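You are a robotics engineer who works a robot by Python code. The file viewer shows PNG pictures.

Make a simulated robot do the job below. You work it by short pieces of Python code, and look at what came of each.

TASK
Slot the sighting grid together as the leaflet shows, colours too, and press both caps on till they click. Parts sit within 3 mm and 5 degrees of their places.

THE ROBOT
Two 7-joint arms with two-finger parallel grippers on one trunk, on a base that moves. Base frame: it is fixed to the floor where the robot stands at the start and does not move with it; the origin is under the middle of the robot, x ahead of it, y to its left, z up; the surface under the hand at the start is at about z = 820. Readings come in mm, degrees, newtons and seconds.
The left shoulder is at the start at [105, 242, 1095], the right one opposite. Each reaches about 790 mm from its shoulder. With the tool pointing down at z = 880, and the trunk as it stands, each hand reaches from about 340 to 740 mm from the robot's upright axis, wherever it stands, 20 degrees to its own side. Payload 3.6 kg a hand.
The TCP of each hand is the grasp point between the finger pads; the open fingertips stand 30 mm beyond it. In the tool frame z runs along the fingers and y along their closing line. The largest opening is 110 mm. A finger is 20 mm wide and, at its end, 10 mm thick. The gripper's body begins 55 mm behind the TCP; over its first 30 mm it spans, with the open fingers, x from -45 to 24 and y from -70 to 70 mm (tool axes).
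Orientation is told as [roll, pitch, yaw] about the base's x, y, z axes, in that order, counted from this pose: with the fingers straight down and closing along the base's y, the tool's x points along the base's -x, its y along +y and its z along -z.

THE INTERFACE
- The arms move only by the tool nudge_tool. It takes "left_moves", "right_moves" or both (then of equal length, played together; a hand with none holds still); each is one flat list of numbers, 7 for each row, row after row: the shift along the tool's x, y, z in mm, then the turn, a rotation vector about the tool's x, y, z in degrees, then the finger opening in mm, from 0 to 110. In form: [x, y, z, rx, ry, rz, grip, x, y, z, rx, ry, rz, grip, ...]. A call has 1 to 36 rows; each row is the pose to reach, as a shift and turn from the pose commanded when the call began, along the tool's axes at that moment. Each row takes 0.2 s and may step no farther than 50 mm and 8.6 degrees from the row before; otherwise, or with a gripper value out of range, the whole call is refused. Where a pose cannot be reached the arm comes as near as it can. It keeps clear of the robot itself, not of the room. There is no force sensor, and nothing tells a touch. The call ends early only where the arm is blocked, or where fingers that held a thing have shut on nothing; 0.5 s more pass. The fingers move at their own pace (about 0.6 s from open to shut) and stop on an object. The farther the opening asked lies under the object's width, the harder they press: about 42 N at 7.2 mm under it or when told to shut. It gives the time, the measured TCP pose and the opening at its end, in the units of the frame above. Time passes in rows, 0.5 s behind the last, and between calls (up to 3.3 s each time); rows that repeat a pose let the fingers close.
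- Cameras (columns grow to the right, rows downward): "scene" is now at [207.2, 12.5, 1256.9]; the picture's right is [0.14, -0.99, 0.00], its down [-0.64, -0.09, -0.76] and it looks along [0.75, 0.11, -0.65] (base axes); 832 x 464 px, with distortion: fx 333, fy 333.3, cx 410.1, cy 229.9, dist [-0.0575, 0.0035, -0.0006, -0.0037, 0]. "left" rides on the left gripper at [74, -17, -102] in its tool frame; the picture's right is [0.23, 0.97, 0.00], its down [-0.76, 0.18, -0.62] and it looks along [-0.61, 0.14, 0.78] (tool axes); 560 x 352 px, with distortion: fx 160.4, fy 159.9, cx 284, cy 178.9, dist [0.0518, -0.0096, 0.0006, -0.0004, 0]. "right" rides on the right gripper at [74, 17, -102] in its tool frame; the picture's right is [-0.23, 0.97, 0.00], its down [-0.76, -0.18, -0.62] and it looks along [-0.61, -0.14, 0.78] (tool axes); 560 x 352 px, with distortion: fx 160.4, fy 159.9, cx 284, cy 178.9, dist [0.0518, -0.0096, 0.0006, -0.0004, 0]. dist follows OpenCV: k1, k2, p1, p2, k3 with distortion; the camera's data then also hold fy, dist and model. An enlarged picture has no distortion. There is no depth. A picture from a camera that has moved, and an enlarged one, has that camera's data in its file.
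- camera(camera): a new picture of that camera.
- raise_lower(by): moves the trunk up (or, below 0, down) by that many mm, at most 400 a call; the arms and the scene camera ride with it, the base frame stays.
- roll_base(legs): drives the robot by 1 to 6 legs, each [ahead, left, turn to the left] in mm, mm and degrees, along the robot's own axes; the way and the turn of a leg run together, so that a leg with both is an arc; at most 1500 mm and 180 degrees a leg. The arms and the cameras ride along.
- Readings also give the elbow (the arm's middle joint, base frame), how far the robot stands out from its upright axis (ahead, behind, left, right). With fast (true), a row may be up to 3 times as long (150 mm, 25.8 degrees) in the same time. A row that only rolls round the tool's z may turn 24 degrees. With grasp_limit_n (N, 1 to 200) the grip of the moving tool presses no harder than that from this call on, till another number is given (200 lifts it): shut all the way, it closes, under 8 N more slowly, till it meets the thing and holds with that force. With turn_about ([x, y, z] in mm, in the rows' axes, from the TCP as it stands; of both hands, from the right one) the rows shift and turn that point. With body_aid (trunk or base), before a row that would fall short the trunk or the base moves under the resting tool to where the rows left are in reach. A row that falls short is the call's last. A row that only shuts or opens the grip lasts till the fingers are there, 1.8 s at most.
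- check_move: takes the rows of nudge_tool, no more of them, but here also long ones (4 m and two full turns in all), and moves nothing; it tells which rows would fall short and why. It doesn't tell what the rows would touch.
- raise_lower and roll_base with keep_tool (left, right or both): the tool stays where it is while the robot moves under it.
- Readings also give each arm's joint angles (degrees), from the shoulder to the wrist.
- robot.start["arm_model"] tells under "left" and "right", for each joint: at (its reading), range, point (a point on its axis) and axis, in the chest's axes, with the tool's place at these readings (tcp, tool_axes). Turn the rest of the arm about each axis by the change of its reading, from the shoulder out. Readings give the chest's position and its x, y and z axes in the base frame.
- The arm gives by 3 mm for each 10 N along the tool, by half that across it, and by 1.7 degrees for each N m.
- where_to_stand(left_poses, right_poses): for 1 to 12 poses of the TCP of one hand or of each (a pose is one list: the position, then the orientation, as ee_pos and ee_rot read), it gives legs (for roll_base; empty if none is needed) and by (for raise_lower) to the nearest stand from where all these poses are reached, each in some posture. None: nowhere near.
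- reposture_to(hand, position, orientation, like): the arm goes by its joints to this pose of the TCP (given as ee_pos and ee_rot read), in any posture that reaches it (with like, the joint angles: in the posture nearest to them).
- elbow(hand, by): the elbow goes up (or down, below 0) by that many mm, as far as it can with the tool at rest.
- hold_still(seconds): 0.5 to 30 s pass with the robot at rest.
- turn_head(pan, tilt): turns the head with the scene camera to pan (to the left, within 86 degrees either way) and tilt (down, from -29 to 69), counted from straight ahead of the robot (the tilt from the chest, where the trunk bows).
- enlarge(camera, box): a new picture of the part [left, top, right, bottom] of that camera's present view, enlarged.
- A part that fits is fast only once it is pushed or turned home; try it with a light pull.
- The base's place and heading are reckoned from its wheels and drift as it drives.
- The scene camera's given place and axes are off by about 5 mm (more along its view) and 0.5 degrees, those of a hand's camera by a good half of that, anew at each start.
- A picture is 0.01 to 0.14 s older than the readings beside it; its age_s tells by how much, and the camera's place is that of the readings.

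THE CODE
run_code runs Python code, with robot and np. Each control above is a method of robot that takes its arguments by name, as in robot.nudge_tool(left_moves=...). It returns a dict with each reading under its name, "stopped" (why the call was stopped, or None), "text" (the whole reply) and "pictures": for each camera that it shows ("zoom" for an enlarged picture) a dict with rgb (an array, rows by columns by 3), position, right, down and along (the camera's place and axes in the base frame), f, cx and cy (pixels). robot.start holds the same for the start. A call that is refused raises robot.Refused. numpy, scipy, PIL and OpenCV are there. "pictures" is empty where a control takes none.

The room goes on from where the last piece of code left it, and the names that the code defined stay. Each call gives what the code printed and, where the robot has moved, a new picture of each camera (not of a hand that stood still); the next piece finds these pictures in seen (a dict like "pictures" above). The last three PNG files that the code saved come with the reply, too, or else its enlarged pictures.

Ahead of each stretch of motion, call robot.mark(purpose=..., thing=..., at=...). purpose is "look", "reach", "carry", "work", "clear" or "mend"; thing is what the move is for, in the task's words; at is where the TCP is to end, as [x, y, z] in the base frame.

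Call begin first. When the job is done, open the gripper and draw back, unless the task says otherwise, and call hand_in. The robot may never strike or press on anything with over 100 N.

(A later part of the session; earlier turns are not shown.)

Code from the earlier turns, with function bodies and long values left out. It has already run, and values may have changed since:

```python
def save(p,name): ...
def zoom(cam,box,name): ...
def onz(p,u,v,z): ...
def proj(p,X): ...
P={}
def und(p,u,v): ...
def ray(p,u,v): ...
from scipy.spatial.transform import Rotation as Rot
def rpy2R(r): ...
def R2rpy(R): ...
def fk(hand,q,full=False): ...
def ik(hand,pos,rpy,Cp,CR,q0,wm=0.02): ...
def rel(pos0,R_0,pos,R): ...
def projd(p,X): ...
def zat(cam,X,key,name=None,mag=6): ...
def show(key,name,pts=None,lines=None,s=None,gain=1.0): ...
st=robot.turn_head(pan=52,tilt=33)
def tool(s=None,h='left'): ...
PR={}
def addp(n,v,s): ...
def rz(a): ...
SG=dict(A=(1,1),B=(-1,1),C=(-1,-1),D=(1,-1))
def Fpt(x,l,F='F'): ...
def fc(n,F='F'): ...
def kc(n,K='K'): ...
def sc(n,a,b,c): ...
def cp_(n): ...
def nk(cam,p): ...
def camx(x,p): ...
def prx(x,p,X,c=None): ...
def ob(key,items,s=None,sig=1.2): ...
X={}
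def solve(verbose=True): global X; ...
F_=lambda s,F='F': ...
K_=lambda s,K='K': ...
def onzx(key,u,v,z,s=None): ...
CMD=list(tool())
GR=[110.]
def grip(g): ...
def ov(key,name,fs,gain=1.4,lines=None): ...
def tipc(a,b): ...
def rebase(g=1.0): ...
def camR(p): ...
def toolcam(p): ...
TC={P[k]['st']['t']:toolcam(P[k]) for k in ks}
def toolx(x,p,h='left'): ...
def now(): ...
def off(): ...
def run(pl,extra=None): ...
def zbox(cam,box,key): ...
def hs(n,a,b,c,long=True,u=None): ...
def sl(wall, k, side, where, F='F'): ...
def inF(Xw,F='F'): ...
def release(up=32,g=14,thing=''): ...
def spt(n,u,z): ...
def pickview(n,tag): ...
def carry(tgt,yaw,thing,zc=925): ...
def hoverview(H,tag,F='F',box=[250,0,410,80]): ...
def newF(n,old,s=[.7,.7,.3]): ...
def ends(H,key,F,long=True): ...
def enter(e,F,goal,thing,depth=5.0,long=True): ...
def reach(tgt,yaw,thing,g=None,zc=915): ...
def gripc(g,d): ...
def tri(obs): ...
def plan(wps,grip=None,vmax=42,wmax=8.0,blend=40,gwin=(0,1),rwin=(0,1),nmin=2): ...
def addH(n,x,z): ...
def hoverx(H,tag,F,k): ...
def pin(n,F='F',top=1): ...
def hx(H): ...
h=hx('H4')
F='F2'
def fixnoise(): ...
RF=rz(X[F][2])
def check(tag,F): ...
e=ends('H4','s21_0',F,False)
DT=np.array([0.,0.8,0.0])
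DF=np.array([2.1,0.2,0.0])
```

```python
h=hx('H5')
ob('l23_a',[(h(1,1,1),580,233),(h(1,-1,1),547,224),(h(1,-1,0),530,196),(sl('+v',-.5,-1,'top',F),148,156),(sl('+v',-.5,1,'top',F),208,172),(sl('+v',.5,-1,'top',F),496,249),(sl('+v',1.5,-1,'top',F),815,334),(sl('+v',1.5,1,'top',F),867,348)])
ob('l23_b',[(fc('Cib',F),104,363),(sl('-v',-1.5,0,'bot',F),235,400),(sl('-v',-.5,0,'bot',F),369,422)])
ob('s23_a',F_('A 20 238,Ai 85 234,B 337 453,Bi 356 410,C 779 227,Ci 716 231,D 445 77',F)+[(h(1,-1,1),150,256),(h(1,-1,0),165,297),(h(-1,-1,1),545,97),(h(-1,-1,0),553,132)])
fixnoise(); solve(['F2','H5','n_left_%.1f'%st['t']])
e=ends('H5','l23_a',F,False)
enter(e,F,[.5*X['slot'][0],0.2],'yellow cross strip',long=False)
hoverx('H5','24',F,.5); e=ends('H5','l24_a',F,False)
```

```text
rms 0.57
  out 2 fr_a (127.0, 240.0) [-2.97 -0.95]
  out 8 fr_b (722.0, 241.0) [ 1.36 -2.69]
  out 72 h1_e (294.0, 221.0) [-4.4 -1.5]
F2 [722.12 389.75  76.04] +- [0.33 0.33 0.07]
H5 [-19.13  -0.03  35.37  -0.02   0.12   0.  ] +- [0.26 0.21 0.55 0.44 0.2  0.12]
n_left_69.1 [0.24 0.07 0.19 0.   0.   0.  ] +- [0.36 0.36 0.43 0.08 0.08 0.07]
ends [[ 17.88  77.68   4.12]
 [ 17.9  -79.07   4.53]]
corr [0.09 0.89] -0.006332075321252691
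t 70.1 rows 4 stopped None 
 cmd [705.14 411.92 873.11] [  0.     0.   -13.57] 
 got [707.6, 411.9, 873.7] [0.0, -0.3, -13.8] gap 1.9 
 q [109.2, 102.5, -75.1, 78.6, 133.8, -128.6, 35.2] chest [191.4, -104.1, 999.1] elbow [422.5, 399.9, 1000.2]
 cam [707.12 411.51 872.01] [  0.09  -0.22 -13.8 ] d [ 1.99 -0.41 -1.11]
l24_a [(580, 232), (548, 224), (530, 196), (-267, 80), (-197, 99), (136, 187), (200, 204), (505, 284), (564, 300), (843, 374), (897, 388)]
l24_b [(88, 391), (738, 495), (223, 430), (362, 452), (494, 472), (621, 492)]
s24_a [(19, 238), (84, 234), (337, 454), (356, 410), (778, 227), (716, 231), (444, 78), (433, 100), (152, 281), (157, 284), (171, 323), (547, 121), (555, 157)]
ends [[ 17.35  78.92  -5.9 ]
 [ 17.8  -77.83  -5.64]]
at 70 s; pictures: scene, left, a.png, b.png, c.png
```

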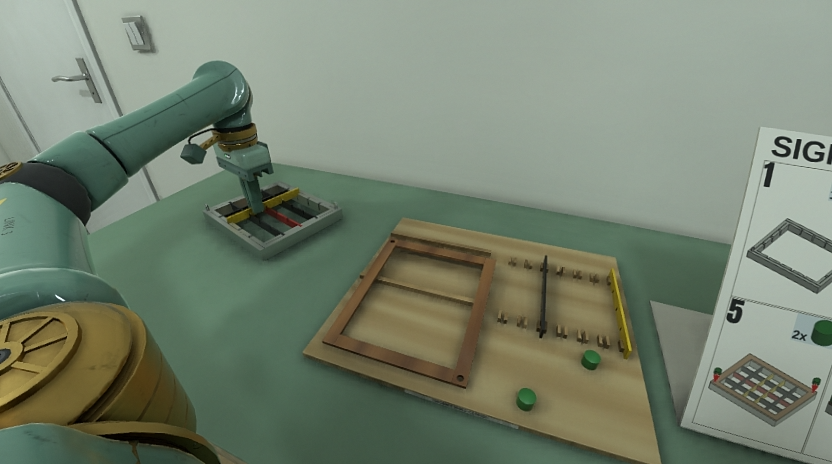

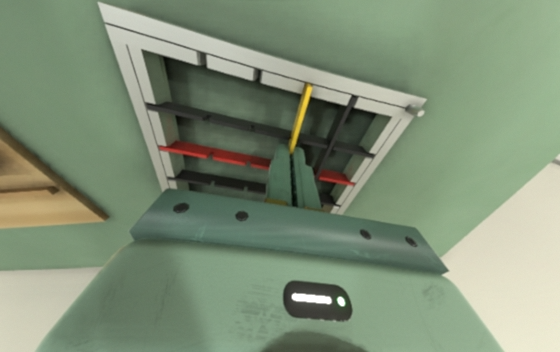

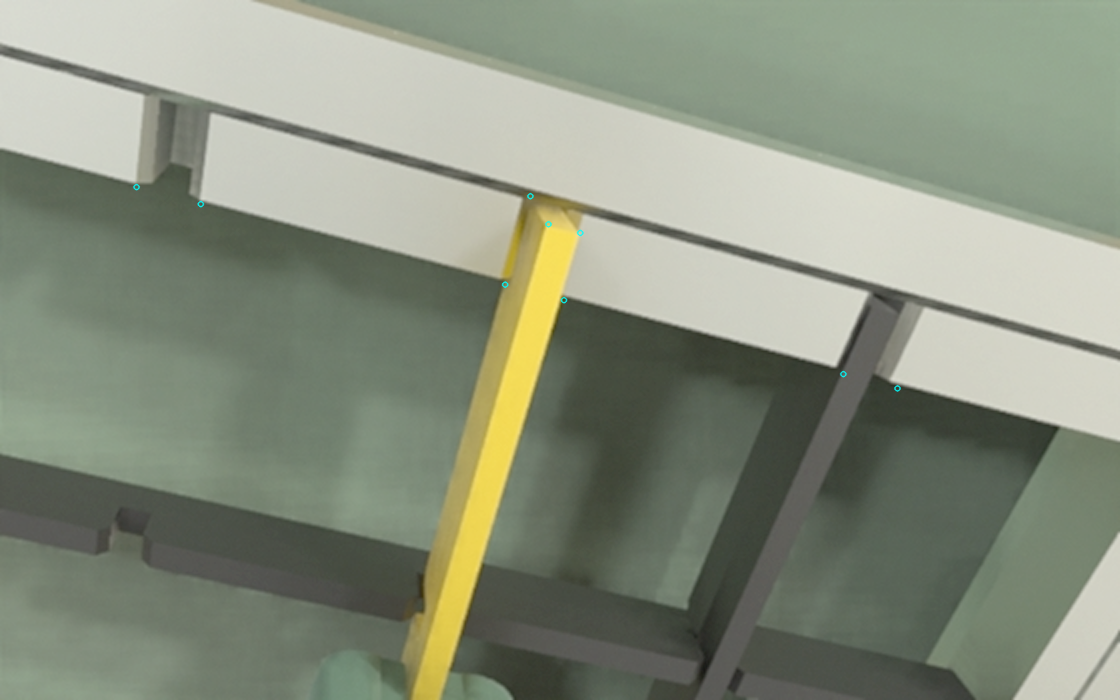

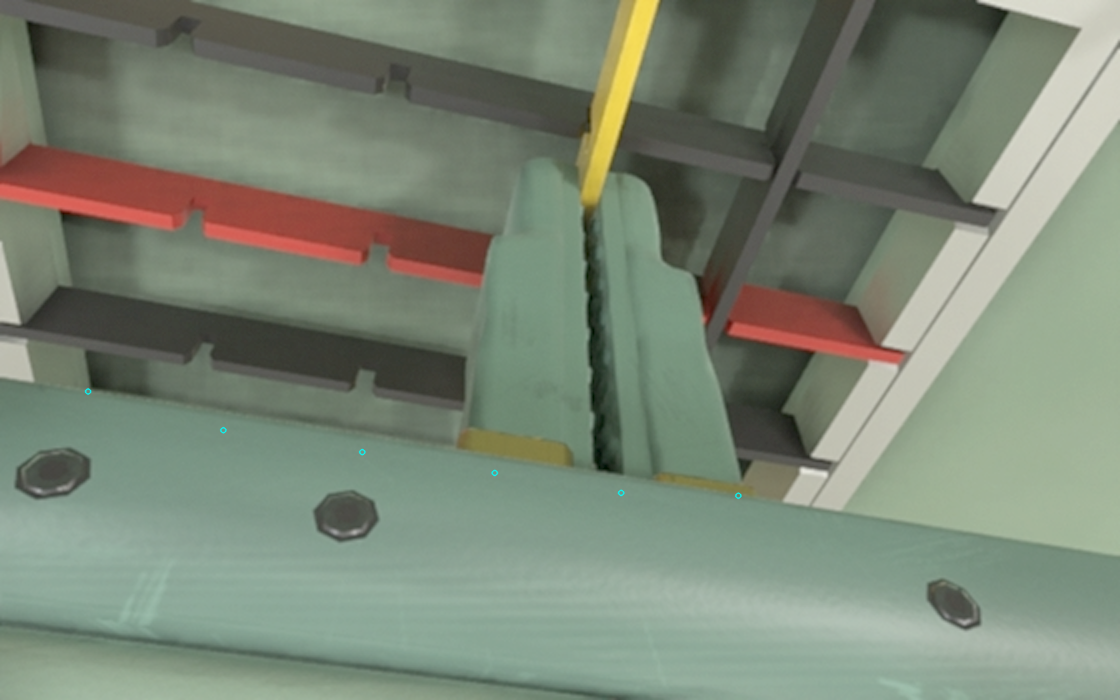

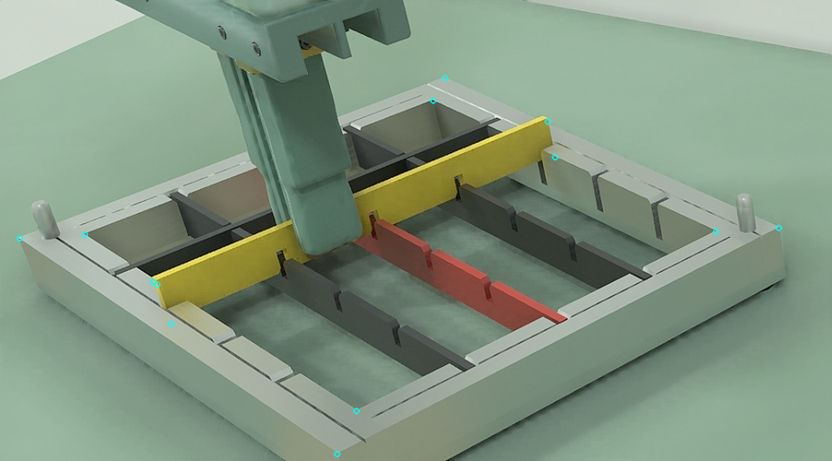

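```python
run(plan([(CMD[0]+RF@[0.1,0.,-11.2],None)],vmax=4))
zat('scene',Fpt(X,[0,0,-5],F),'s25_0',mag=5.5); e=ends('H5','s25_0',F,False)
assert e[:,2].max()<-14
release(thing='yellow cross strip',up=36)
check('25',F)
show('l22_x','b.png'); show('s22_x','c.png')
```

```text
t 71.4 rows 5 stopped None 
 cmd [705.16 412.02 861.91] [  0.     0.   -13.57] 
 got [706.8, 411.0, 862.7] [0.0, -0.2, -13.8] gap 1.9 
 q [109.0, 103.0, -77.2, 79.1, 132.3, -125.1, 33.2] chest [191.3, -104.2, 999.2] elbow [424.3, 397.0, 999.0]
 cam [708.06 411.08 861.96] [  0.05  -0.19 -13.86] d [ 2.9  -0.94  0.05]
ends [[ 17.2   77.92 -15.91]
 [ 17.48 -78.84 -15.73]]
t 72.8 rows 4 stopped None 
 cmd [705.16 412.02 897.91] [  0.     0.   -13.57] 
 got [707.8, 412.6, 898.1] [0.0, -0.2, -13.8] gap 14.2 
 q [106.8, 101.4, -68.4, 77.0, 137.9, -136.0, 39.6] chest [191.3, -104.2, 999.2] elbow [428.9, 393.0, 1008.3]
 cam [707.5  412.9  898.54] [  0.05  -0.1  -13.94] d [2.34 0.88 0.63]
s25_a [(10, 224), (76, 221), (331, 442), (350, 399), (777, 214), (714, 217), (440, 62)]
at 73 s; pictures: scene, left, a.png, b.png, c.png
```

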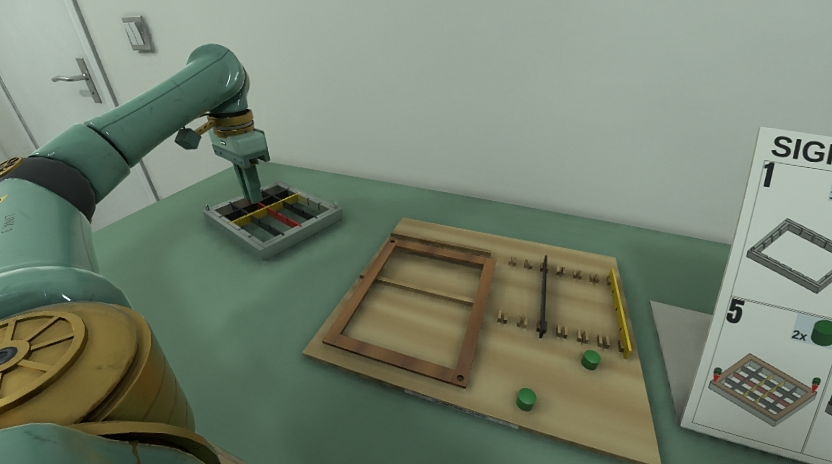

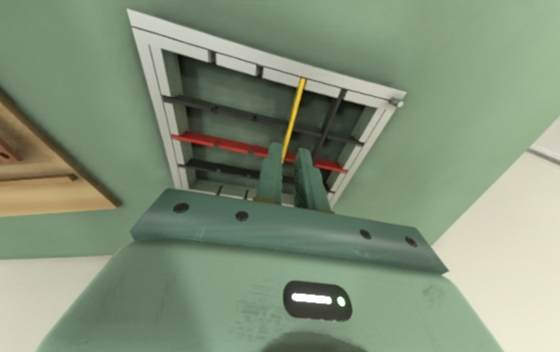

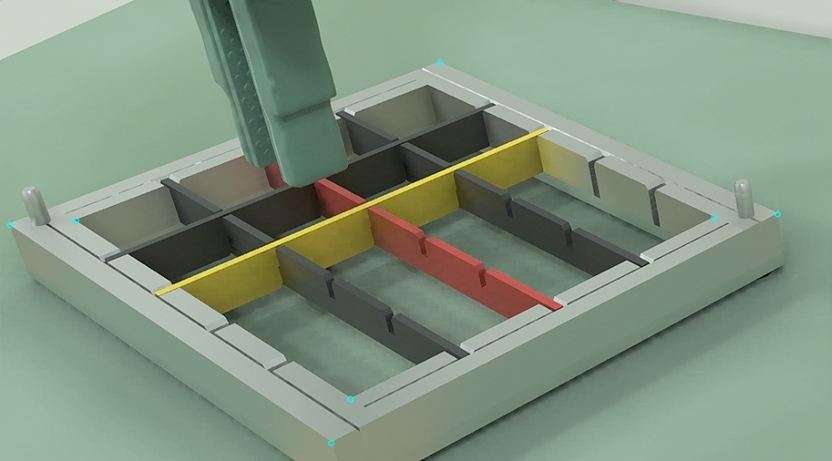

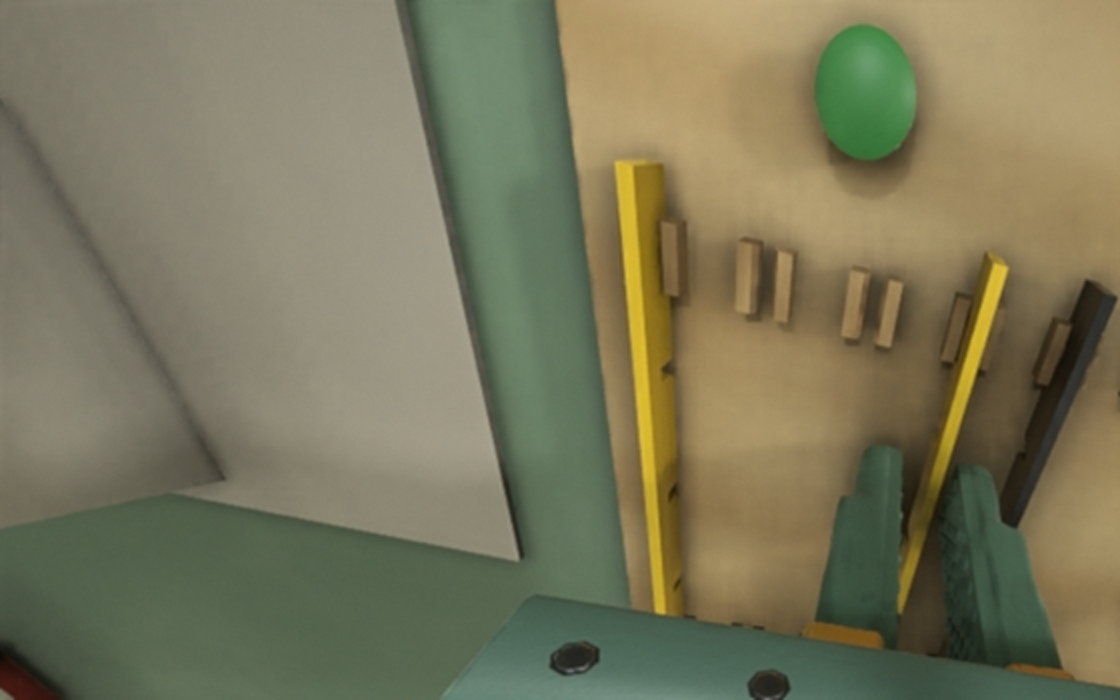

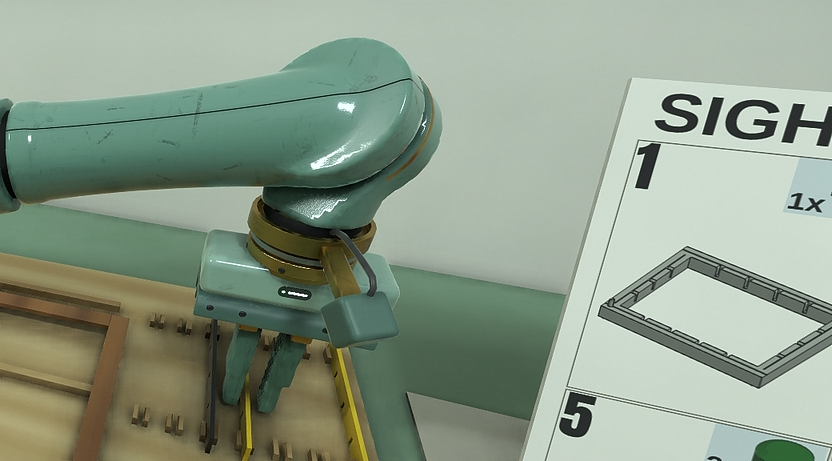

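```python
f1=onzx('l22_x',398,0,824); f2=onzx('l22_x',519,560,824); print('foot',f1,f2,onzx('s22_x',406,392,824),onzx('s18_x',545,252,824),'strut',onzx('l22_x',225,480,824))
print('BL',onzx('s18_x',590,405,824), 'bottom edge',onzx('s18_x',740,458,824))
def rayx(key,u,v):
    o=camx(X,P[key])[0]; d=onzx(key,u,v,0)-o; return o,d/np.linalg.norm(d)
dd=(f2-f1)/np.linalg.norm(f2-f1); nn=np.array([-dd[1],dd[0],0]); print(np.degrees(np.arctan2(dd[1],dd[0])))
def onplane(key,u,v,p0,n):
    o,d=rayx(key,u,v); return o+d*((p0-o)@n)/(d@n)
TL=onplane('s22_x',629,78,f1,nn); M=onplane('s22_x',519,459,f1,nn); print('TL',TL,'mid',M,onplane('s18_x',590,405,f1,nn))
Rc=rz(X['c4'][2]); oc=np.r_[X['c4'][:2],0]
for q in (f1,f2,TL,M): print('in c4 axes',Rc.T@(q-oc))
tp,tR=TC[P['s22_x']['st']['t']]
for nm,u,v,c in [('wrist',441,120,[0,0,-190]),('wrist2',415,65,[0,0,-190]),('wrist3',415,175,[0,0,-190]),('flange',375,235,[0,0,-125]),('body',400,280,[0,0,-90]),('cam',399,335,[80,-17,-110])]:
    o,d=rayx('s22_x',u,v); C=tp+tR@c; q=o+d*((C-o)@d); print(nm,tR.T@(q-tp))
tp,tR=TC[P['s18_y']['st']['t']]
for nm,u,v,c in [('bodyR',524,205,[20,-60,-90]),('bodyL',256,190,[20,60,-90]),('camR',482,275,[95,-30,-110]),('camL',390,240,[85,0,-120])]:
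    o,d=rayx('s18_y',u,v); C=tp+tR@c; q=o+d*((C-o)@d); print(nm,tR.T@(q-tp))
```

```text
foot [ 627.48 -271.22  824.  ] [ 765.   -267.54  824.  ] [ 764.05 -266.81  824.  ] [ 762.76 -266.5   824.  ] strut [ 758.56 -349.45  824.  ]
BL [ 576.29 -273.16  824.  ] bottom edge [ 577.8 -365.5  824. ]
1.5366399371516901
TL [ 725.39 -268.6  1083.88] mid [ 622.73 -271.35  906.64] [ 575.54 -272.62  825.  ]
in c4 axes [-92.45 -46.12 824.  ]
in c4 axes [ 44.96 -52.95 824.  ]
in c4 axes [   5.38  -50.98 1083.88]
in c4 axes [-97.19 -45.88 906.64]
wrist [  11.67  -40.21 -199.49]
wrist2 [   0.08  -22.7  -223.27]
wrist3 [  19.67  -36.73 -171.45]
flange [   9.69  -33.77 -128.39]
body [  14.18  -54.34 -103.51]
cam [  86.63  -35.8  -112.35]
bodyR [  12.99  -55.62 -101.12]
bodyL [ 19.53  54.79 -89.58]
camR [  92.12  -35.44 -115.57]
camL [  85.91   -3.85 -118.83]
at 73 s; pictures: none, as the robot has not moved
```

```python
Rc=rz(X['c4'][2])
tgt=spt('c4',18,862.5)-np.array([-1.8,-1.6,1.5])
a=CMD[0]+[0,-15,10]; b=tgt+Rc@[3,70,48]; c_=tgt+Rc@[0,0,36]
pl=plan([a,b,c_,(tgt,[0,0,X['c4'][2]+.3])],rwin=(.05,.7),blend=25)
Q=np.array(pl[0]).reshape(-1,7)[:,:3]@CMD[1].T+CMD[0]; print(((Q-tgt)@Rc)[-7:])
c=robot.check_move(left_moves=pl[0]); print(c['text'])
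```

```text
[[  4.88 147.7   47.84]
 [  3.88 106.12  47.93]
 [  2.7   64.6   46.41]
 [  1.01  23.55  40.01]
 [  0.03   0.74  23.7 ]
 [ -0.    -0.     5.94]
 [ -0.    -0.     0.  ]]
every row is in reach
at 73 s; pictures: scene
```

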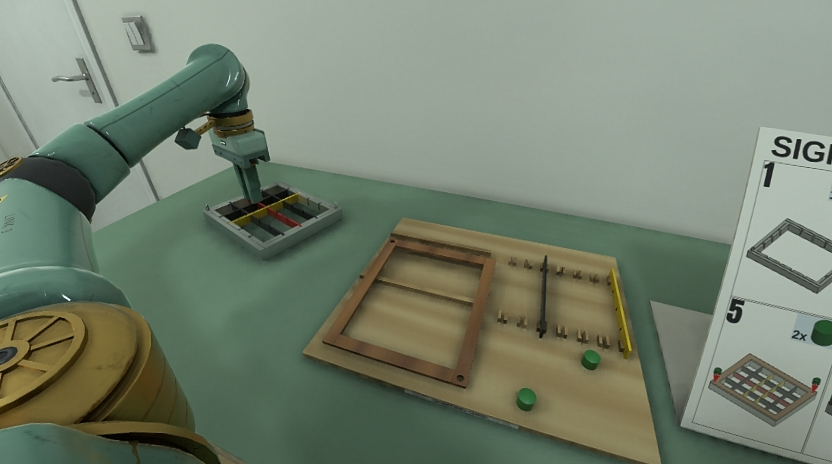

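```python
import inspect
RAMP=[3.,3.5]
def plan(wps,grip=None,vmax=42,wmax=8.0,blend=40,gwin=(0,1),rwin=(0,1),nmin=2,ramp=(3.,3.5)):
    pos,rpy=wps[-1]; pts=[CMD[0]]+[np.array(w,float) for w in wps[:-1]]+[np.array(pos,float)]
    R1=CMD[1] if rpy is None else (rpy if np.ndim(rpy)==2 else rpy2R(rpy))
    d=[pts[0]]
    for i in range(1,len(pts)-1):
        a,b,c=pts[i-1:i+2]; la,lc=np.linalg.norm(a-b),np.linalg.norm(c-b)
        p=b+(a-b)/la*min(blend,la*.5); q=b+(c-b)/lc*min(blend,lc*.5)
        d+=[(1-t)**2*p+2*t*(1-t)*b+t*t*q for t in np.linspace(0,1,15)]
    d=np.array(d+[pts[-1]]); s=np.r_[0,np.cumsum(np.linalg.norm(np.diff(d,axis=0),axis=1))]; Ltot=max(s[-1],1e-6); s=s/Ltot
    rv=Rot.from_matrix(CMD[1].T@R1).as_rotvec(); g1=GR[0] if grip is None else grip; ang=np.degrees(np.linalg.norm(rv))
    w=lambda u,win:np.clip((u-win[0])/(win[1]-win[0]),0,1)
    uu=np.linspace(0,1,401); m=np.r_[0,np.cumsum(np.maximum(np.diff(uu)*Ltot/vmax,np.diff(w(uu,rwin))*ang/wmax))]; m/=m[-1]
    for n in range(nmin,37):
        k=np.arange(n); sp=np.minimum(1,np.minimum((k+.6)/ramp[0],(n-1-k+.5)/ramp[1])); u=np.interp(np.r_[0,np.cumsum(sp)]/sp.sum(),m,uu)
        Q=np.stack([np.interp(u,s,d[:,j]) for j in range(3)],1); a=w(u,rwin)
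        if np.linalg.norm(np.diff(Q,axis=0),axis=1).max()<=vmax and np.diff(a).max()*ang<=wmax: break
    rows=[]
    for q,ai,ui in zip(Q[1:],a[1:],u[1:]):
        rows+=list(CMD[1].T@(q-CMD[0]))+list(np.degrees(rv*ai))+[GR[0]+(g1-GR[0])*w(ui,gwin)]
    return [float(v) for v in rows],pts[-1],R1,g1
pl=plan([a,b,c_,(tgt,[0,0,X['c4'][2]+.3])],rwin=(.05,.7),blend=25,ramp=(3,7))
robot.mark(purpose='reach',thing='yellow cross strip',at=list(tgt)); run(pl)
pickview('c4','26')
```

```text
t 77.3 rows 21 stopped None 
 cmd [ 735.88 -215.2   861.  ] [0.   0.   4.68] 
 got [733.8, -215.9, 861.6] [-0.2, 0.0, 4.5] gap 14.2 
 q [109.2, 22.2, -74.5, 70.0, 129.5, -129.2, 124.7] chest [191.6, -104.5, 998.9] elbow [628.0, 48.3, 987.2]
 cam [ 733.96 -214.37  862.02] [-0.22  0.01  4.39] d [-1.92  0.83  1.02]
l26_b [(641, 449), (506, 420), (595, 592), (470, 568)]
s26_a [(346, 268), (418, 284), (335, 213), (405, 228), (373, 66), (490, 536)]
tcp in strip axes [18.06  2.43 34.35] yaw diff 0.010821630937627447
at 77 s; pictures: scene, left, b.png, c.png
```

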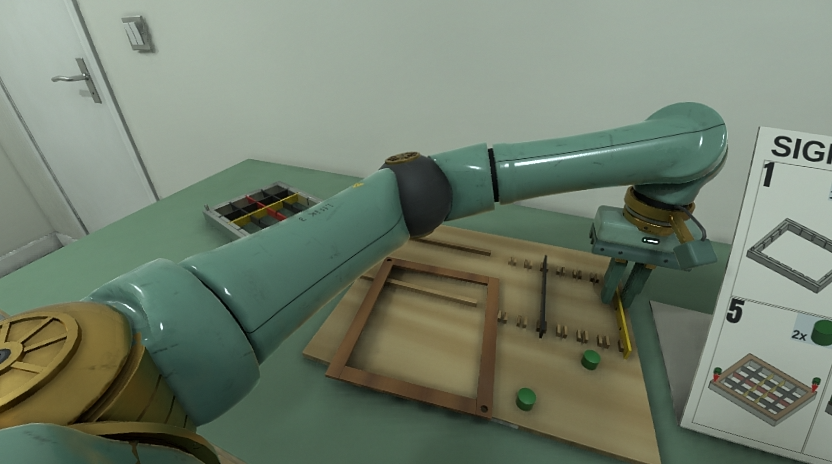

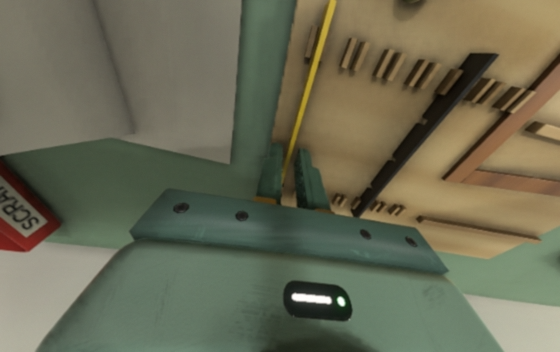

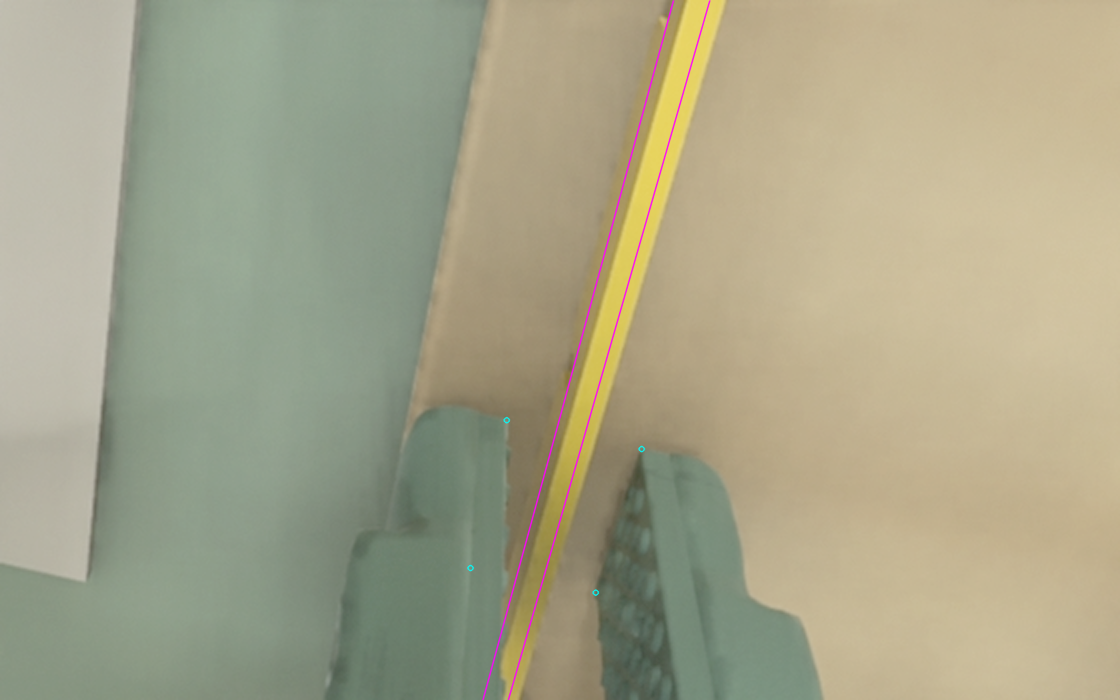

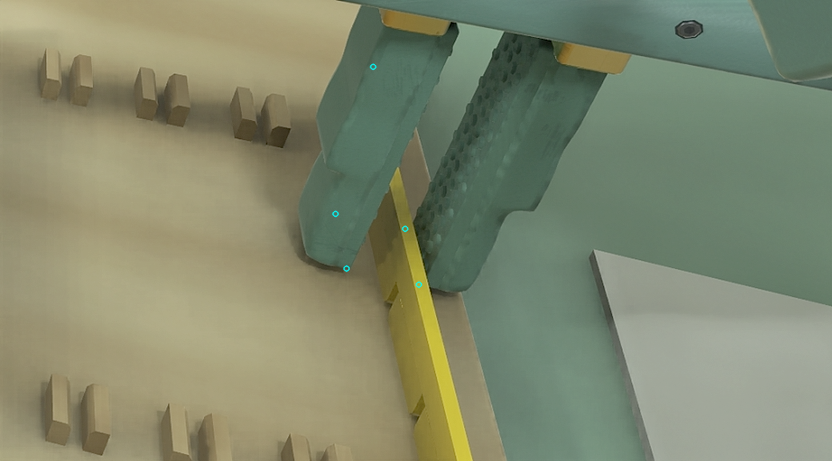

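```python
zbox('scene',[300,240,520,440],'s26_k'); show('s26_k','a.png')
zbox('scene',[190,170,340,260],'s26_f'); ov('s26_f','b.png',[fc(n,F) for n in ['A','Ai','B','Bi','C','Ci','D']])
zbox('left',[400,60,560,260],'l26_k'); show('l26_k','c.png')
print(st['text'])
```

```text
s26_f [(95, 209), (157, 206), (394, 412), (413, 372), (811, 199), (752, 203), (496, 58)]
t: 77.3
left_ee_pos: [733.8, -215.9, 861.6]
left_ee_rot: [-0.2, 0.0, 4.5]
left_finger_gap: 14.2
left_joint angles: [109.2, 22.2, -74.5, 70.0, 129.5, -129.2, 124.7]
left_elbow: [628.0, 48.3, 987.2]
right_ee_pos: [352.3, -350.7, 1066.8]
right_ee_rot: [0.1, 0.0, -27.1]
right_finger_gap: 109.9
right_joint angles: [150.5, 38.9, -79.1, 115.9, -94.8, 133.6, -143.0]
right_elbow: [195.6, -571.7, 1161.9]
left joints allow a turn about the tool's z of: [320.0, -80.0]
trunk travel left (down, up): [-112.0, 651.0]
robot x, y, heading: [75.6, -45.4, -27.1]
stands out: [716.0, 309.0, 408.0, 482.0]
chest position: [191.6, -104.5, 998.9]
chest axes: [[0.83, -0.4243, -0.3621], [0.4551, 0.8904, 0.0], [0.3224, -0.1648, 0.9321]]
head pan, tilt: [51.9, 33.0]
at 77 s; pictures: a.png, b.png, c.png
```

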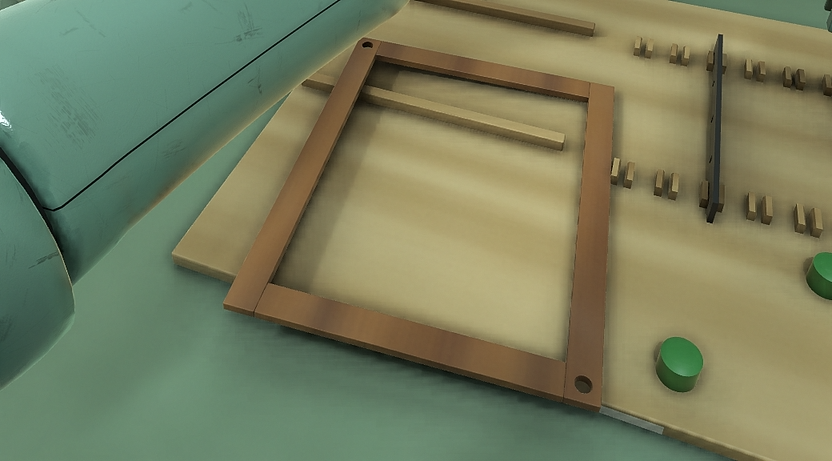

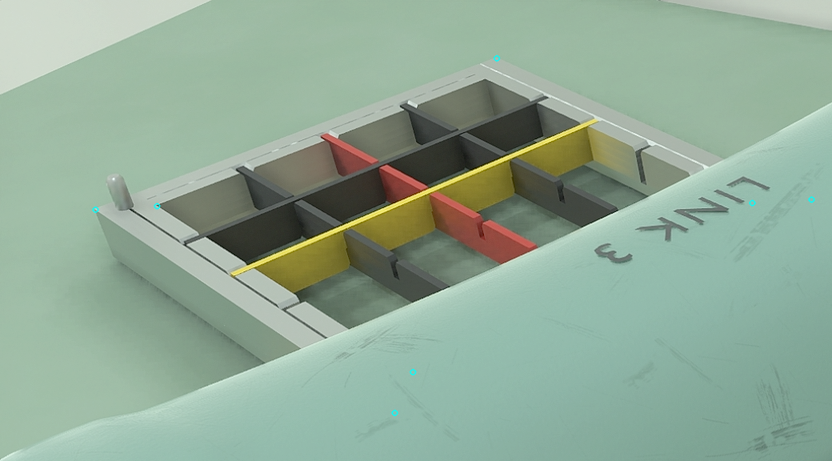

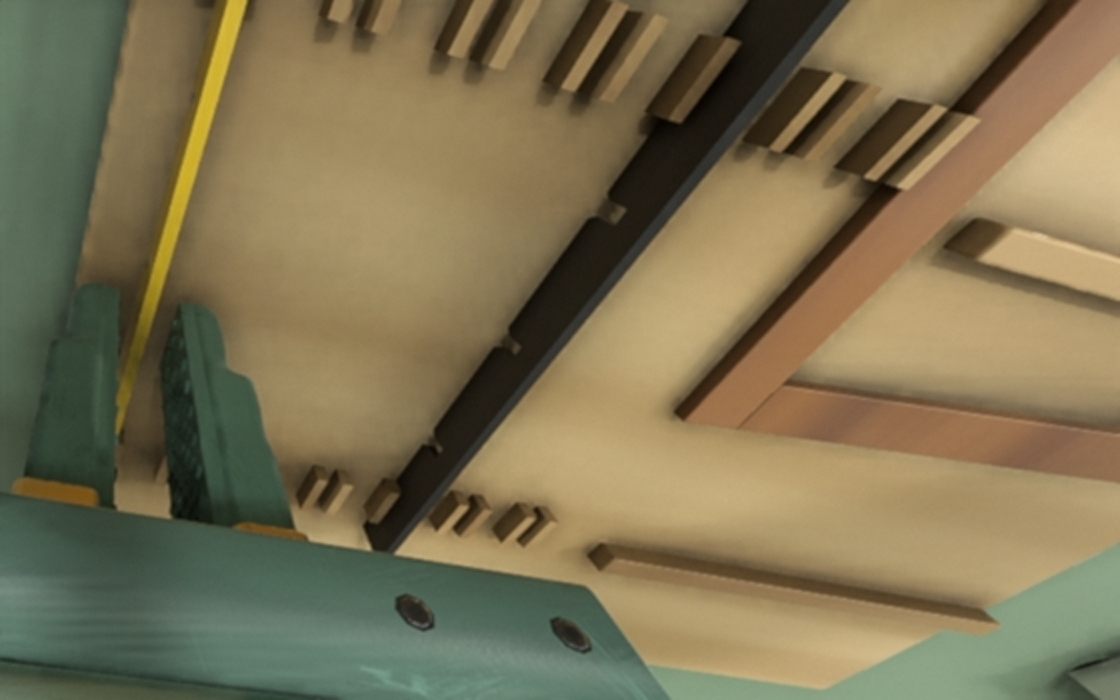

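```python
gripc(0,Rc@[0,-1.1,0])
assert st['left_finger_gap']>0.6
addH('H6',18.0,34.2)
tgt=Fpt(X,[-18,-18,34.2+5.3],F)-DF
a=CMD[0]+[0,0,38]; a2=CMD[0]+Rc@[5,90,72]; b=tgt.copy(); b[2]=930
pl=plan([a,a2,b,(tgt,[0,0,X[F][2]-90+0.4])],rwin=(.25,.85),blend=22,ramp=(5,4))
c=robot.check_move(left_moves=pl[0]); print(c['text']); assert 'every row' in c['text']
robot.mark(purpose='carry',thing='yellow cross strip',at=list(tgt)); run(pl)
def hoverx(H,tag,F,k,box=[235,55,385,150]):
    zbox('left',box,'l%s_a'%tag)
    zbox('left',[170,130,400,235],'l%s_b'%tag)
    zat('scene',Fpt(X,[0,0,0],F),'s%s_a'%tag,mag=5.5)
    h=lambda a,b,c: hs(H,a,b,c,False)
    ov('l%s_a'%tag,'a.png',[h(1,1,1),h(1,-1,1),h(1,-1,0)]+[sl('+v',j,s,'top',F) for j in(-1.5,-.5,.5,1.5) for s in(-1,1)],gain=1.2)
    ov('l%s_b'%tag,'b.png',[fc('Cib',F),fc('Dib',F)]+[sl('-v',j,0,'bot',F) for j in(-1.5,-.5,.5,1.5)],gain=1.2)
    ov('s%s_a'%tag,'c.png',[fc(n,F) for n in ['A','Ai','B','Bi','C','Ci','D','Di']]+[h(1,1,1),h(1,-1,1),h(1,-1,0),h(-1,-1,1),h(-1,-1,0)])
hoverx('H6','27',F,-.5,box=[250,0,410,80])
```

```text
t 77.8 rows 2 stopped None 
 cmd [ 735.96 -216.3   861.  ] [0.   0.   4.68] 
 got [734.7, -215.3, 861.9] [-0.2, 0.0, 4.5] gap 1.9 
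 q [109.2, 22.1, -74.5, 69.6, 129.5, -129.3, 124.6] chest [191.6, -104.5, 998.9] elbow [627.3, 44.6, 989.6]
 cam [ 734.61 -216.32  862.27] [-0.24 -0.03  4.46] d [-1.35 -0.02  1.27]
every row is in reach
t 82.4 rows 21 stopped None 
 cmd [733.15 367.74 881.98] [  0.     0.   -13.56] 
 got [735.5, 366.9, 881.4] [0.2, 0.0, -14.0] gap 1.8 
 q [112.3, 96.3, -76.0, 78.9, 135.2, -132.1, 43.7] chest [191.3, -104.1, 999.5] elbow [453.4, 386.8, 998.8]
 cam [735.46 368.84 881.76] [  0.2   -0.15 -13.87] d [ 2.31  1.1  -0.22]
l27_a [(616, 22), (578, 8), (535, 50), (67, 19), (138, 42), (471, 152), (535, 173), (836, 272), (894, 291), (1169, 382), (1222, 399)]
l27_b [(234, 279), (898, 400), (376, 320), (518, 345), (653, 370), (782, 393)]
s27_a [(18, 238), (83, 235), (335, 454), (355, 411), (776, 228), (714, 232), (443, 78), (431, 101), (195, 287), (199, 290), (214, 330), (597, 120), (604, 157)]
at 82 s; pictures: scene, left, a.png, b.png, c.png
```

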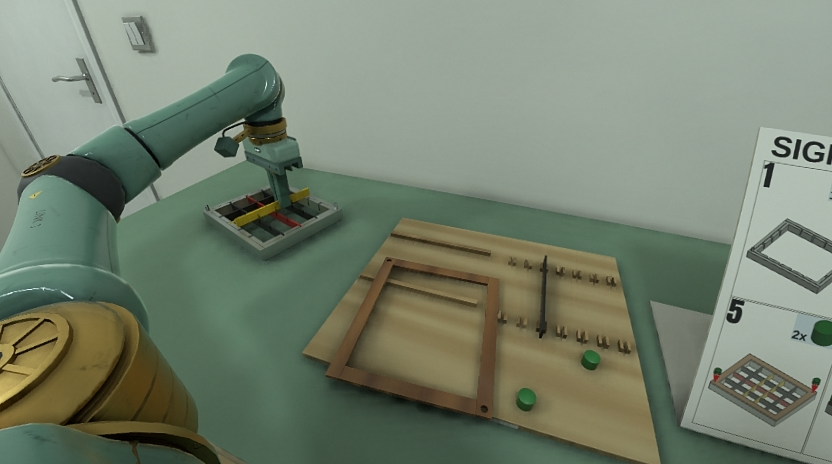

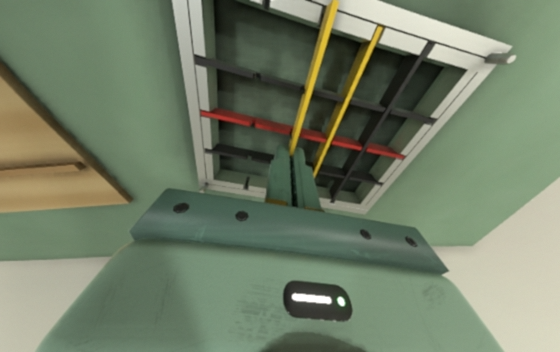

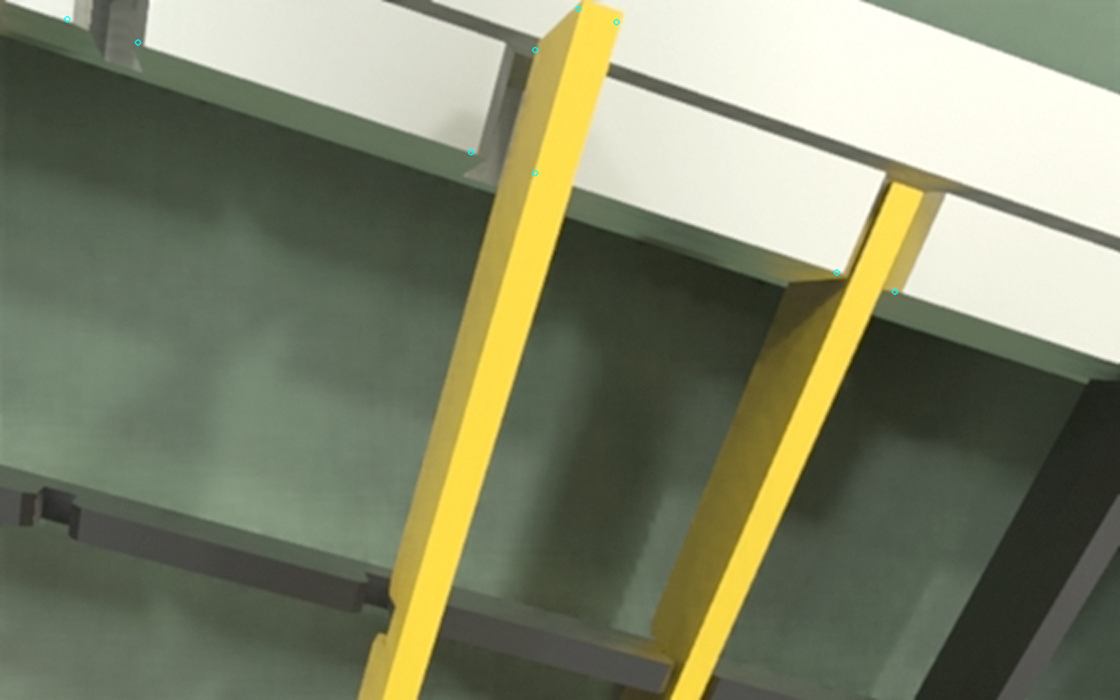

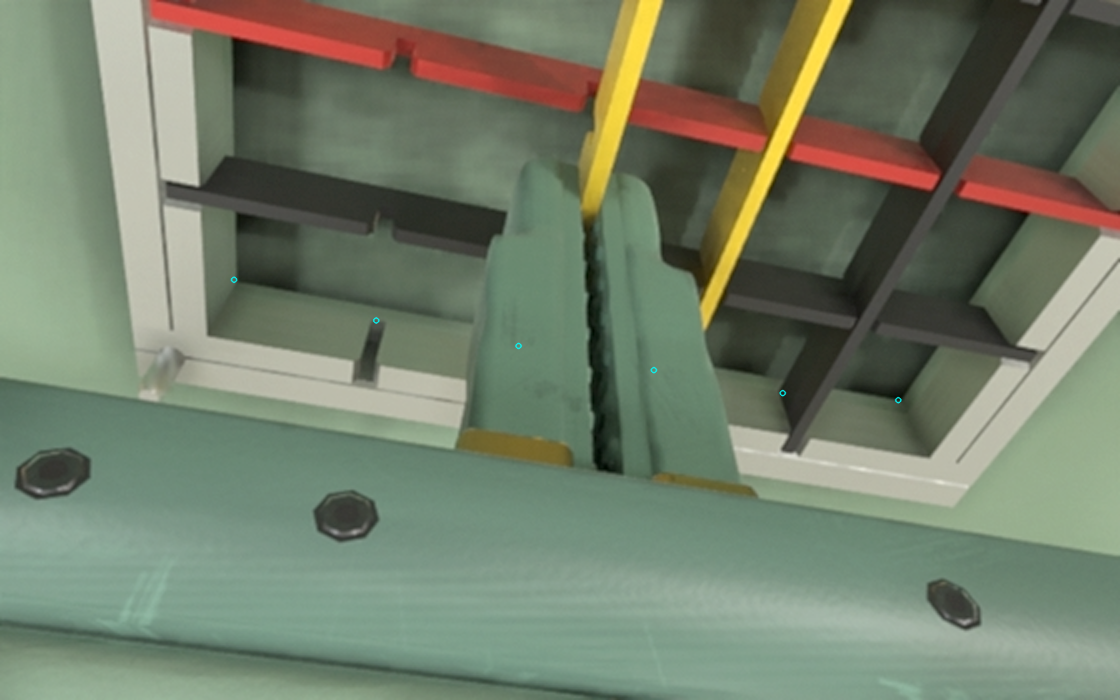

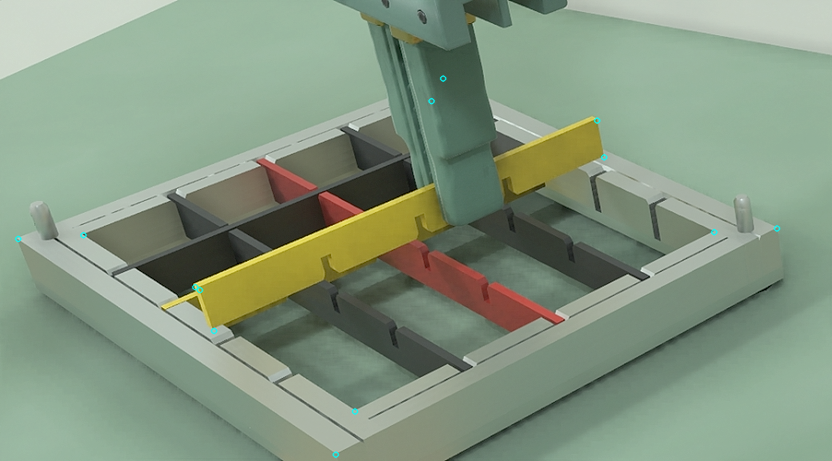

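```python
h=hx('H6')
ob('l27_a',[(h(1,1,1),624,13),(h(1,-1,1),585,-1),(h(1,-1,0),539,43),(sl('+v',-1.5,-1,'top',F),73,22),(sl('+v',-1.5,1,'top',F),145,45),(sl('+v',-.5,-1,'top',F),477,154),(sl('+v',.5,-1,'top',F),842,274),(sl('+v',.5,1,'top',F),902,293)])
ob('l27_b',[(fc('Cib',F),236,280),(fc('Dib',F),901,400),(fc('Ci',F),207,336),(fc('Di',F),930,458),(sl('-v',-1.5,0,'bot',F),378,321)])
ob('s27_a',F_('A 18 238,Ai 83 235,B 335 454,Bi 354 411,C 776 228,Ci 713 232',F)+[(h(1,-1,1),198,287),(h(1,-1,0),213,328),(h(-1,-1,1),597,118),(h(-1,-1,0),604,155)])
fixnoise(); solve(['F2','H6','n_left_%.1f'%st['t']])
e=ends('H6','l27_a',F,False)
enter(e,F,[-.5*X['slot'][0],0.1],'yellow cross strip',long=False)
hoverx('H6','28',F,-.5,box=[250,0,410,80]); e=ends('H6','l28_a',F,False)
```

```text
rms 0.55
  out 2 fr_a (127.0, 240.0) [-2.97 -0.97]
  out 8 fr_b (722.0, 241.0) [ 1.35 -2.68]
  out 72 h1_e (294.0, 221.0) [-4.41 -1.51]
F2 [722.14 389.85  76.04] +- [0.31 0.31 0.07]
H6 [18.24  0.01 33.15  0.12  0.03  0.03] +- [0.24 0.2  0.5  0.42 0.2  0.12]
n_left_82.4 [-0.15 -0.56 -0.05 -0.    0.   -0.03] +- [0.33 0.32 0.37 0.08 0.08 0.06]
ends [[-17.68  78.58   6.03]
 [-17.62 -78.22   6.36]]
corr [-0.34 -0.08] -0.02497771161842104
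t 83.7 rows 5 stopped None 
 cmd [733.14 367.39 870.79] [  0.     0.   -13.59] 
 got [735.4, 367.9, 869.5] [0.2, 0.0, -13.9] gap 1.8 
 q [111.4, 97.0, -77.6, 79.8, 133.3, -128.2, 41.6] chest [191.3, -104.0, 999.5] elbow [451.5, 385.4, 999.3]
 cam [736.3  368.76 869.88] [  0.28  -0.15 -13.73] d [ 3.16  1.37 -0.9 ]
l28_a [(623, 13), (585, 0), (540, 42), (52, -30), (131, -3), (499, 121), (570, 145), (899, 257), (962, 278), (1258, 378), (1316, 398)]
l28_b [(217, 305), (913, 428), (366, 348), (516, 374), (658, 399), (793, 422)]
s28_a [(18, 238), (83, 235), (335, 454), (355, 411), (776, 228), (714, 232), (443, 78), (431, 101), (206, 314), (211, 317), (225, 357), (602, 144), (609, 181)]
ends [[-17.21  77.73  -5.81]
 [-16.69 -79.07  -5.46]]
at 84 s; pictures: scene, left, a.png, b.png, c.png
```

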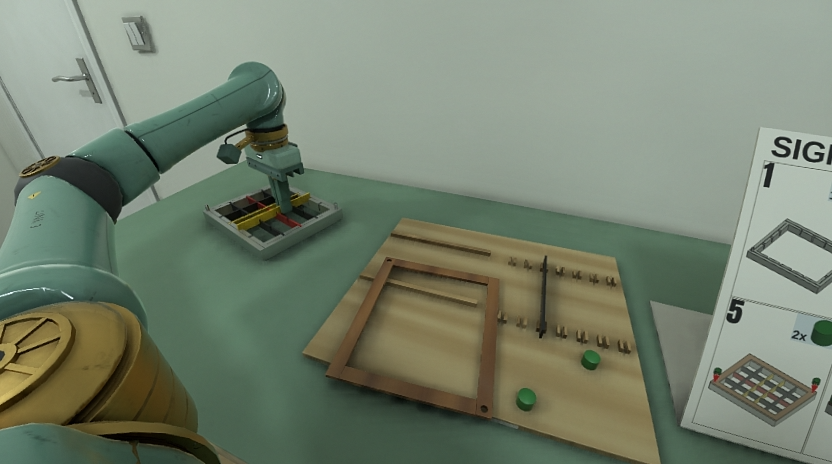

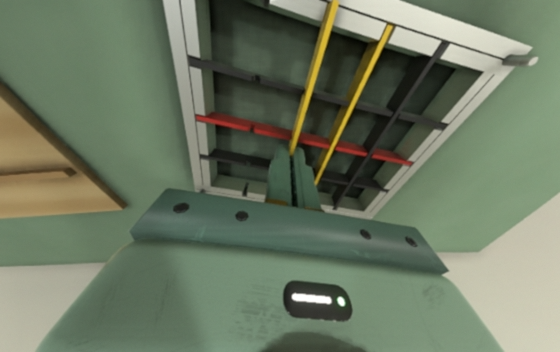

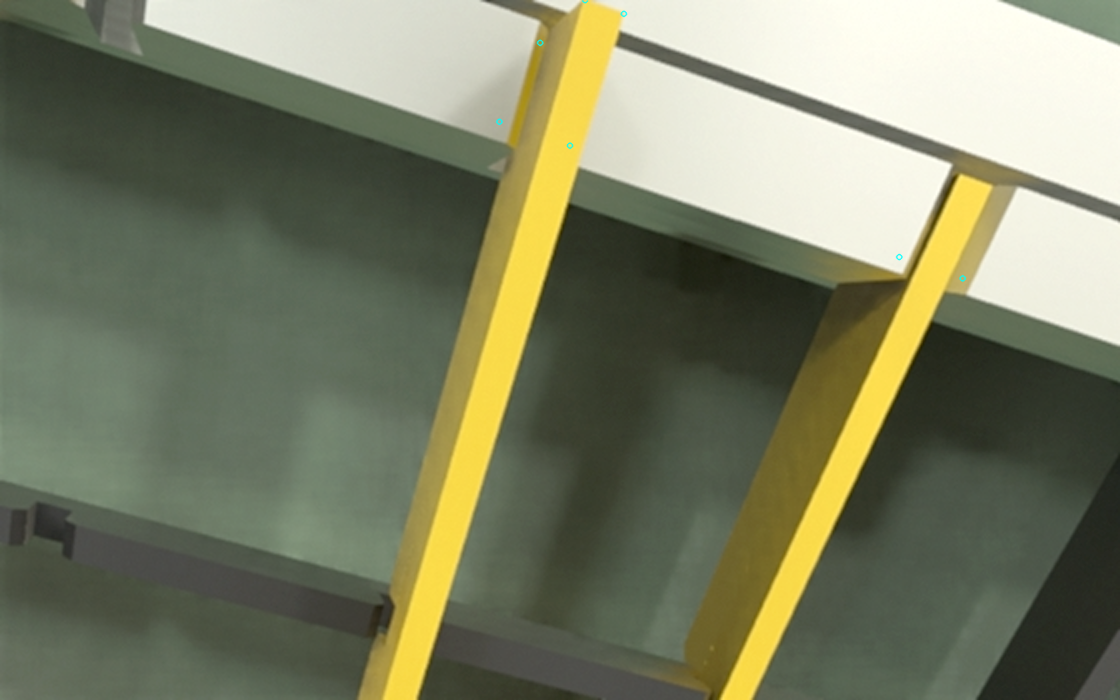

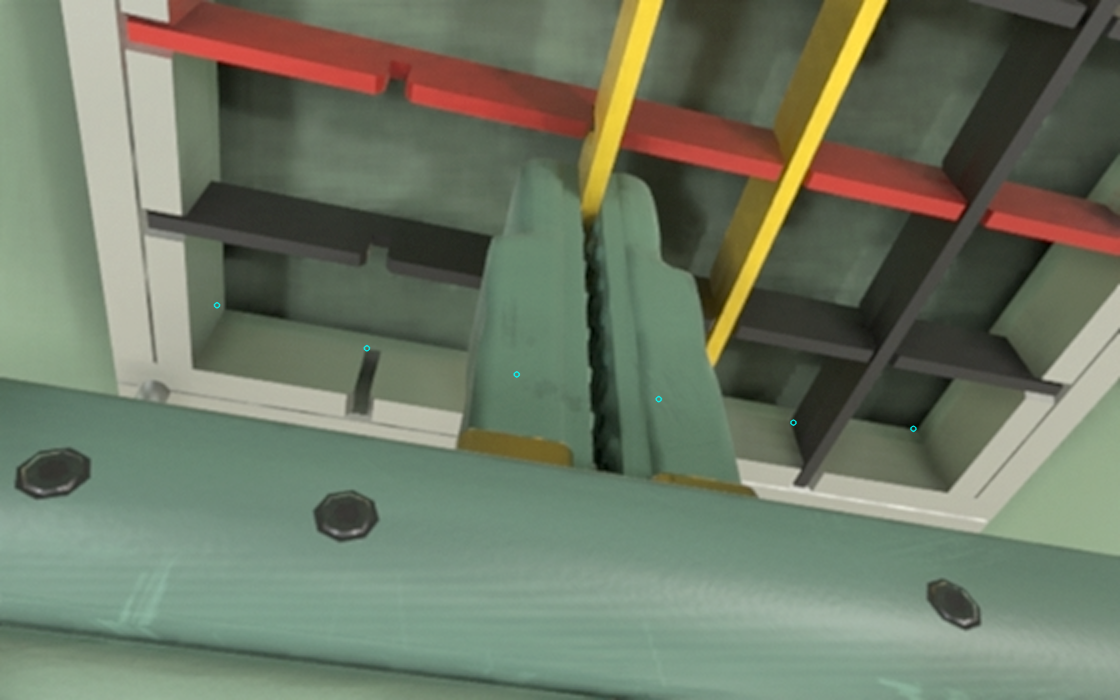

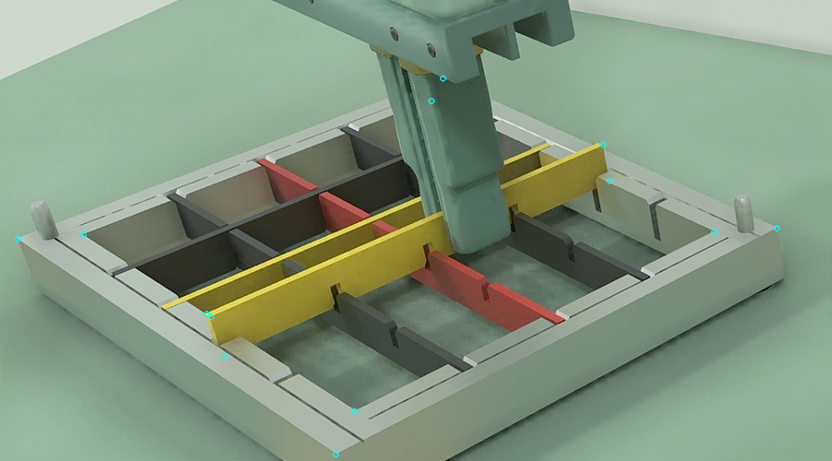

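```python
run(plan([(CMD[0]+RF@[0.,-0.1,-11.0],None)],vmax=4))
zat('scene',Fpt(X,[0,0,-5],F),'s29_0',mag=5.5); e=ends('H6','s29_0',F,False)
assert e[:,2].max()<-14
release(thing='yellow cross strip',up=38)
check('29',F)
def reach(tgt,yaw,thing,g=None,zc=925,ramp=(3,5)):
    b=tgt.copy(); b[2]=zc; a=CMD[0]+[0,-25,0]; a[2]=max(zc,a[2]+10)
    pl=plan([a,b,(tgt,yaw if np.ndim(yaw) else [0,0,yaw])],rwin=(.05,.8),blend=30,grip=g,gwin=(.1,.6),ramp=ramp)
    c=robot.check_move(left_moves=pl[0]); print(c['text']); assert 'every row' in c['text']
    robot.mark(purpose='reach',thing=thing,at=list(tgt)); run(pl)
reach(spt('c2',-18,862.5)-np.array([-1.2,0,1.0]),X['c2'][2]+.3,'black cross strip')
pickview('c2','30')
```

```text
t 85.0 rows 5 stopped None 
 cmd [733.24 367.37 859.79] [  0.     0.   -13.59] 
 got [735.0, 367.8, 860.1] [0.2, 0.0, -13.9] gap 1.8 
 q [110.8, 97.5, -78.9, 80.3, 131.9, -125.1, 39.8] chest [191.4, -103.9, 999.5] elbow [448.6, 386.7, 994.8]
 cam [735.55 368.21 859.23] [  0.28  -0.18 -13.91] d [ 2.32  0.84 -0.56]
ends [[-17.63  78.3  -16.52]
 [-17.59 -78.5  -16.09]]
t 86.6 rows 5 stopped None 
 cmd [733.24 367.37 897.79] [  0.     0.   -13.59] 
 got [735.3, 365.8, 898.0] [0.2, 0.0, -13.9] gap 14.3 
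 q [110.9, 95.5, -71.5, 78.4, 138.2, -137.6, 47.6] chest [191.3, -104.1, 999.4] elbow [458.5, 383.0, 1001.5]
 cam [734.73 366.3  897.91] [  0.12  -0.21 -13.85] d [ 1.49 -1.07  0.12]
s29_a [(10, 225), (76, 221), (331, 443), (351, 399), (777, 214), (714, 218), (440, 63)]
every row is in reach
t 90.5 rows 18 stopped None 
 cmd [ 692.03 -121.74  861.5 ] [0.   0.   4.74] 
 got [690.6, -122.5, 861.1] [0.1, -0.2, 4.6] gap 14.3 
 q [109.9, 41.7, -77.2, 97.9, 136.1, -127.8, 133.3] chest [192.0, -105.5, 998.1] elbow [625.7, 156.0, 990.3]
 cam [ 690.55 -121.81  861.72] [ 0.05 -0.16  4.6 ] d [-1.48 -0.08  0.22]
l30_b [(642, 449), (506, 420), (596, 592), (470, 568)]
s30_a [(345, 276), (417, 293), (349, 218), (418, 234), (406, -19), (395, 413)]
tcp in strip axes [-18.29  -0.06  34.24] yaw diff 0.15267814615769737
at 91 s; pictures: scene, left, a.png, b.png, c.png
```

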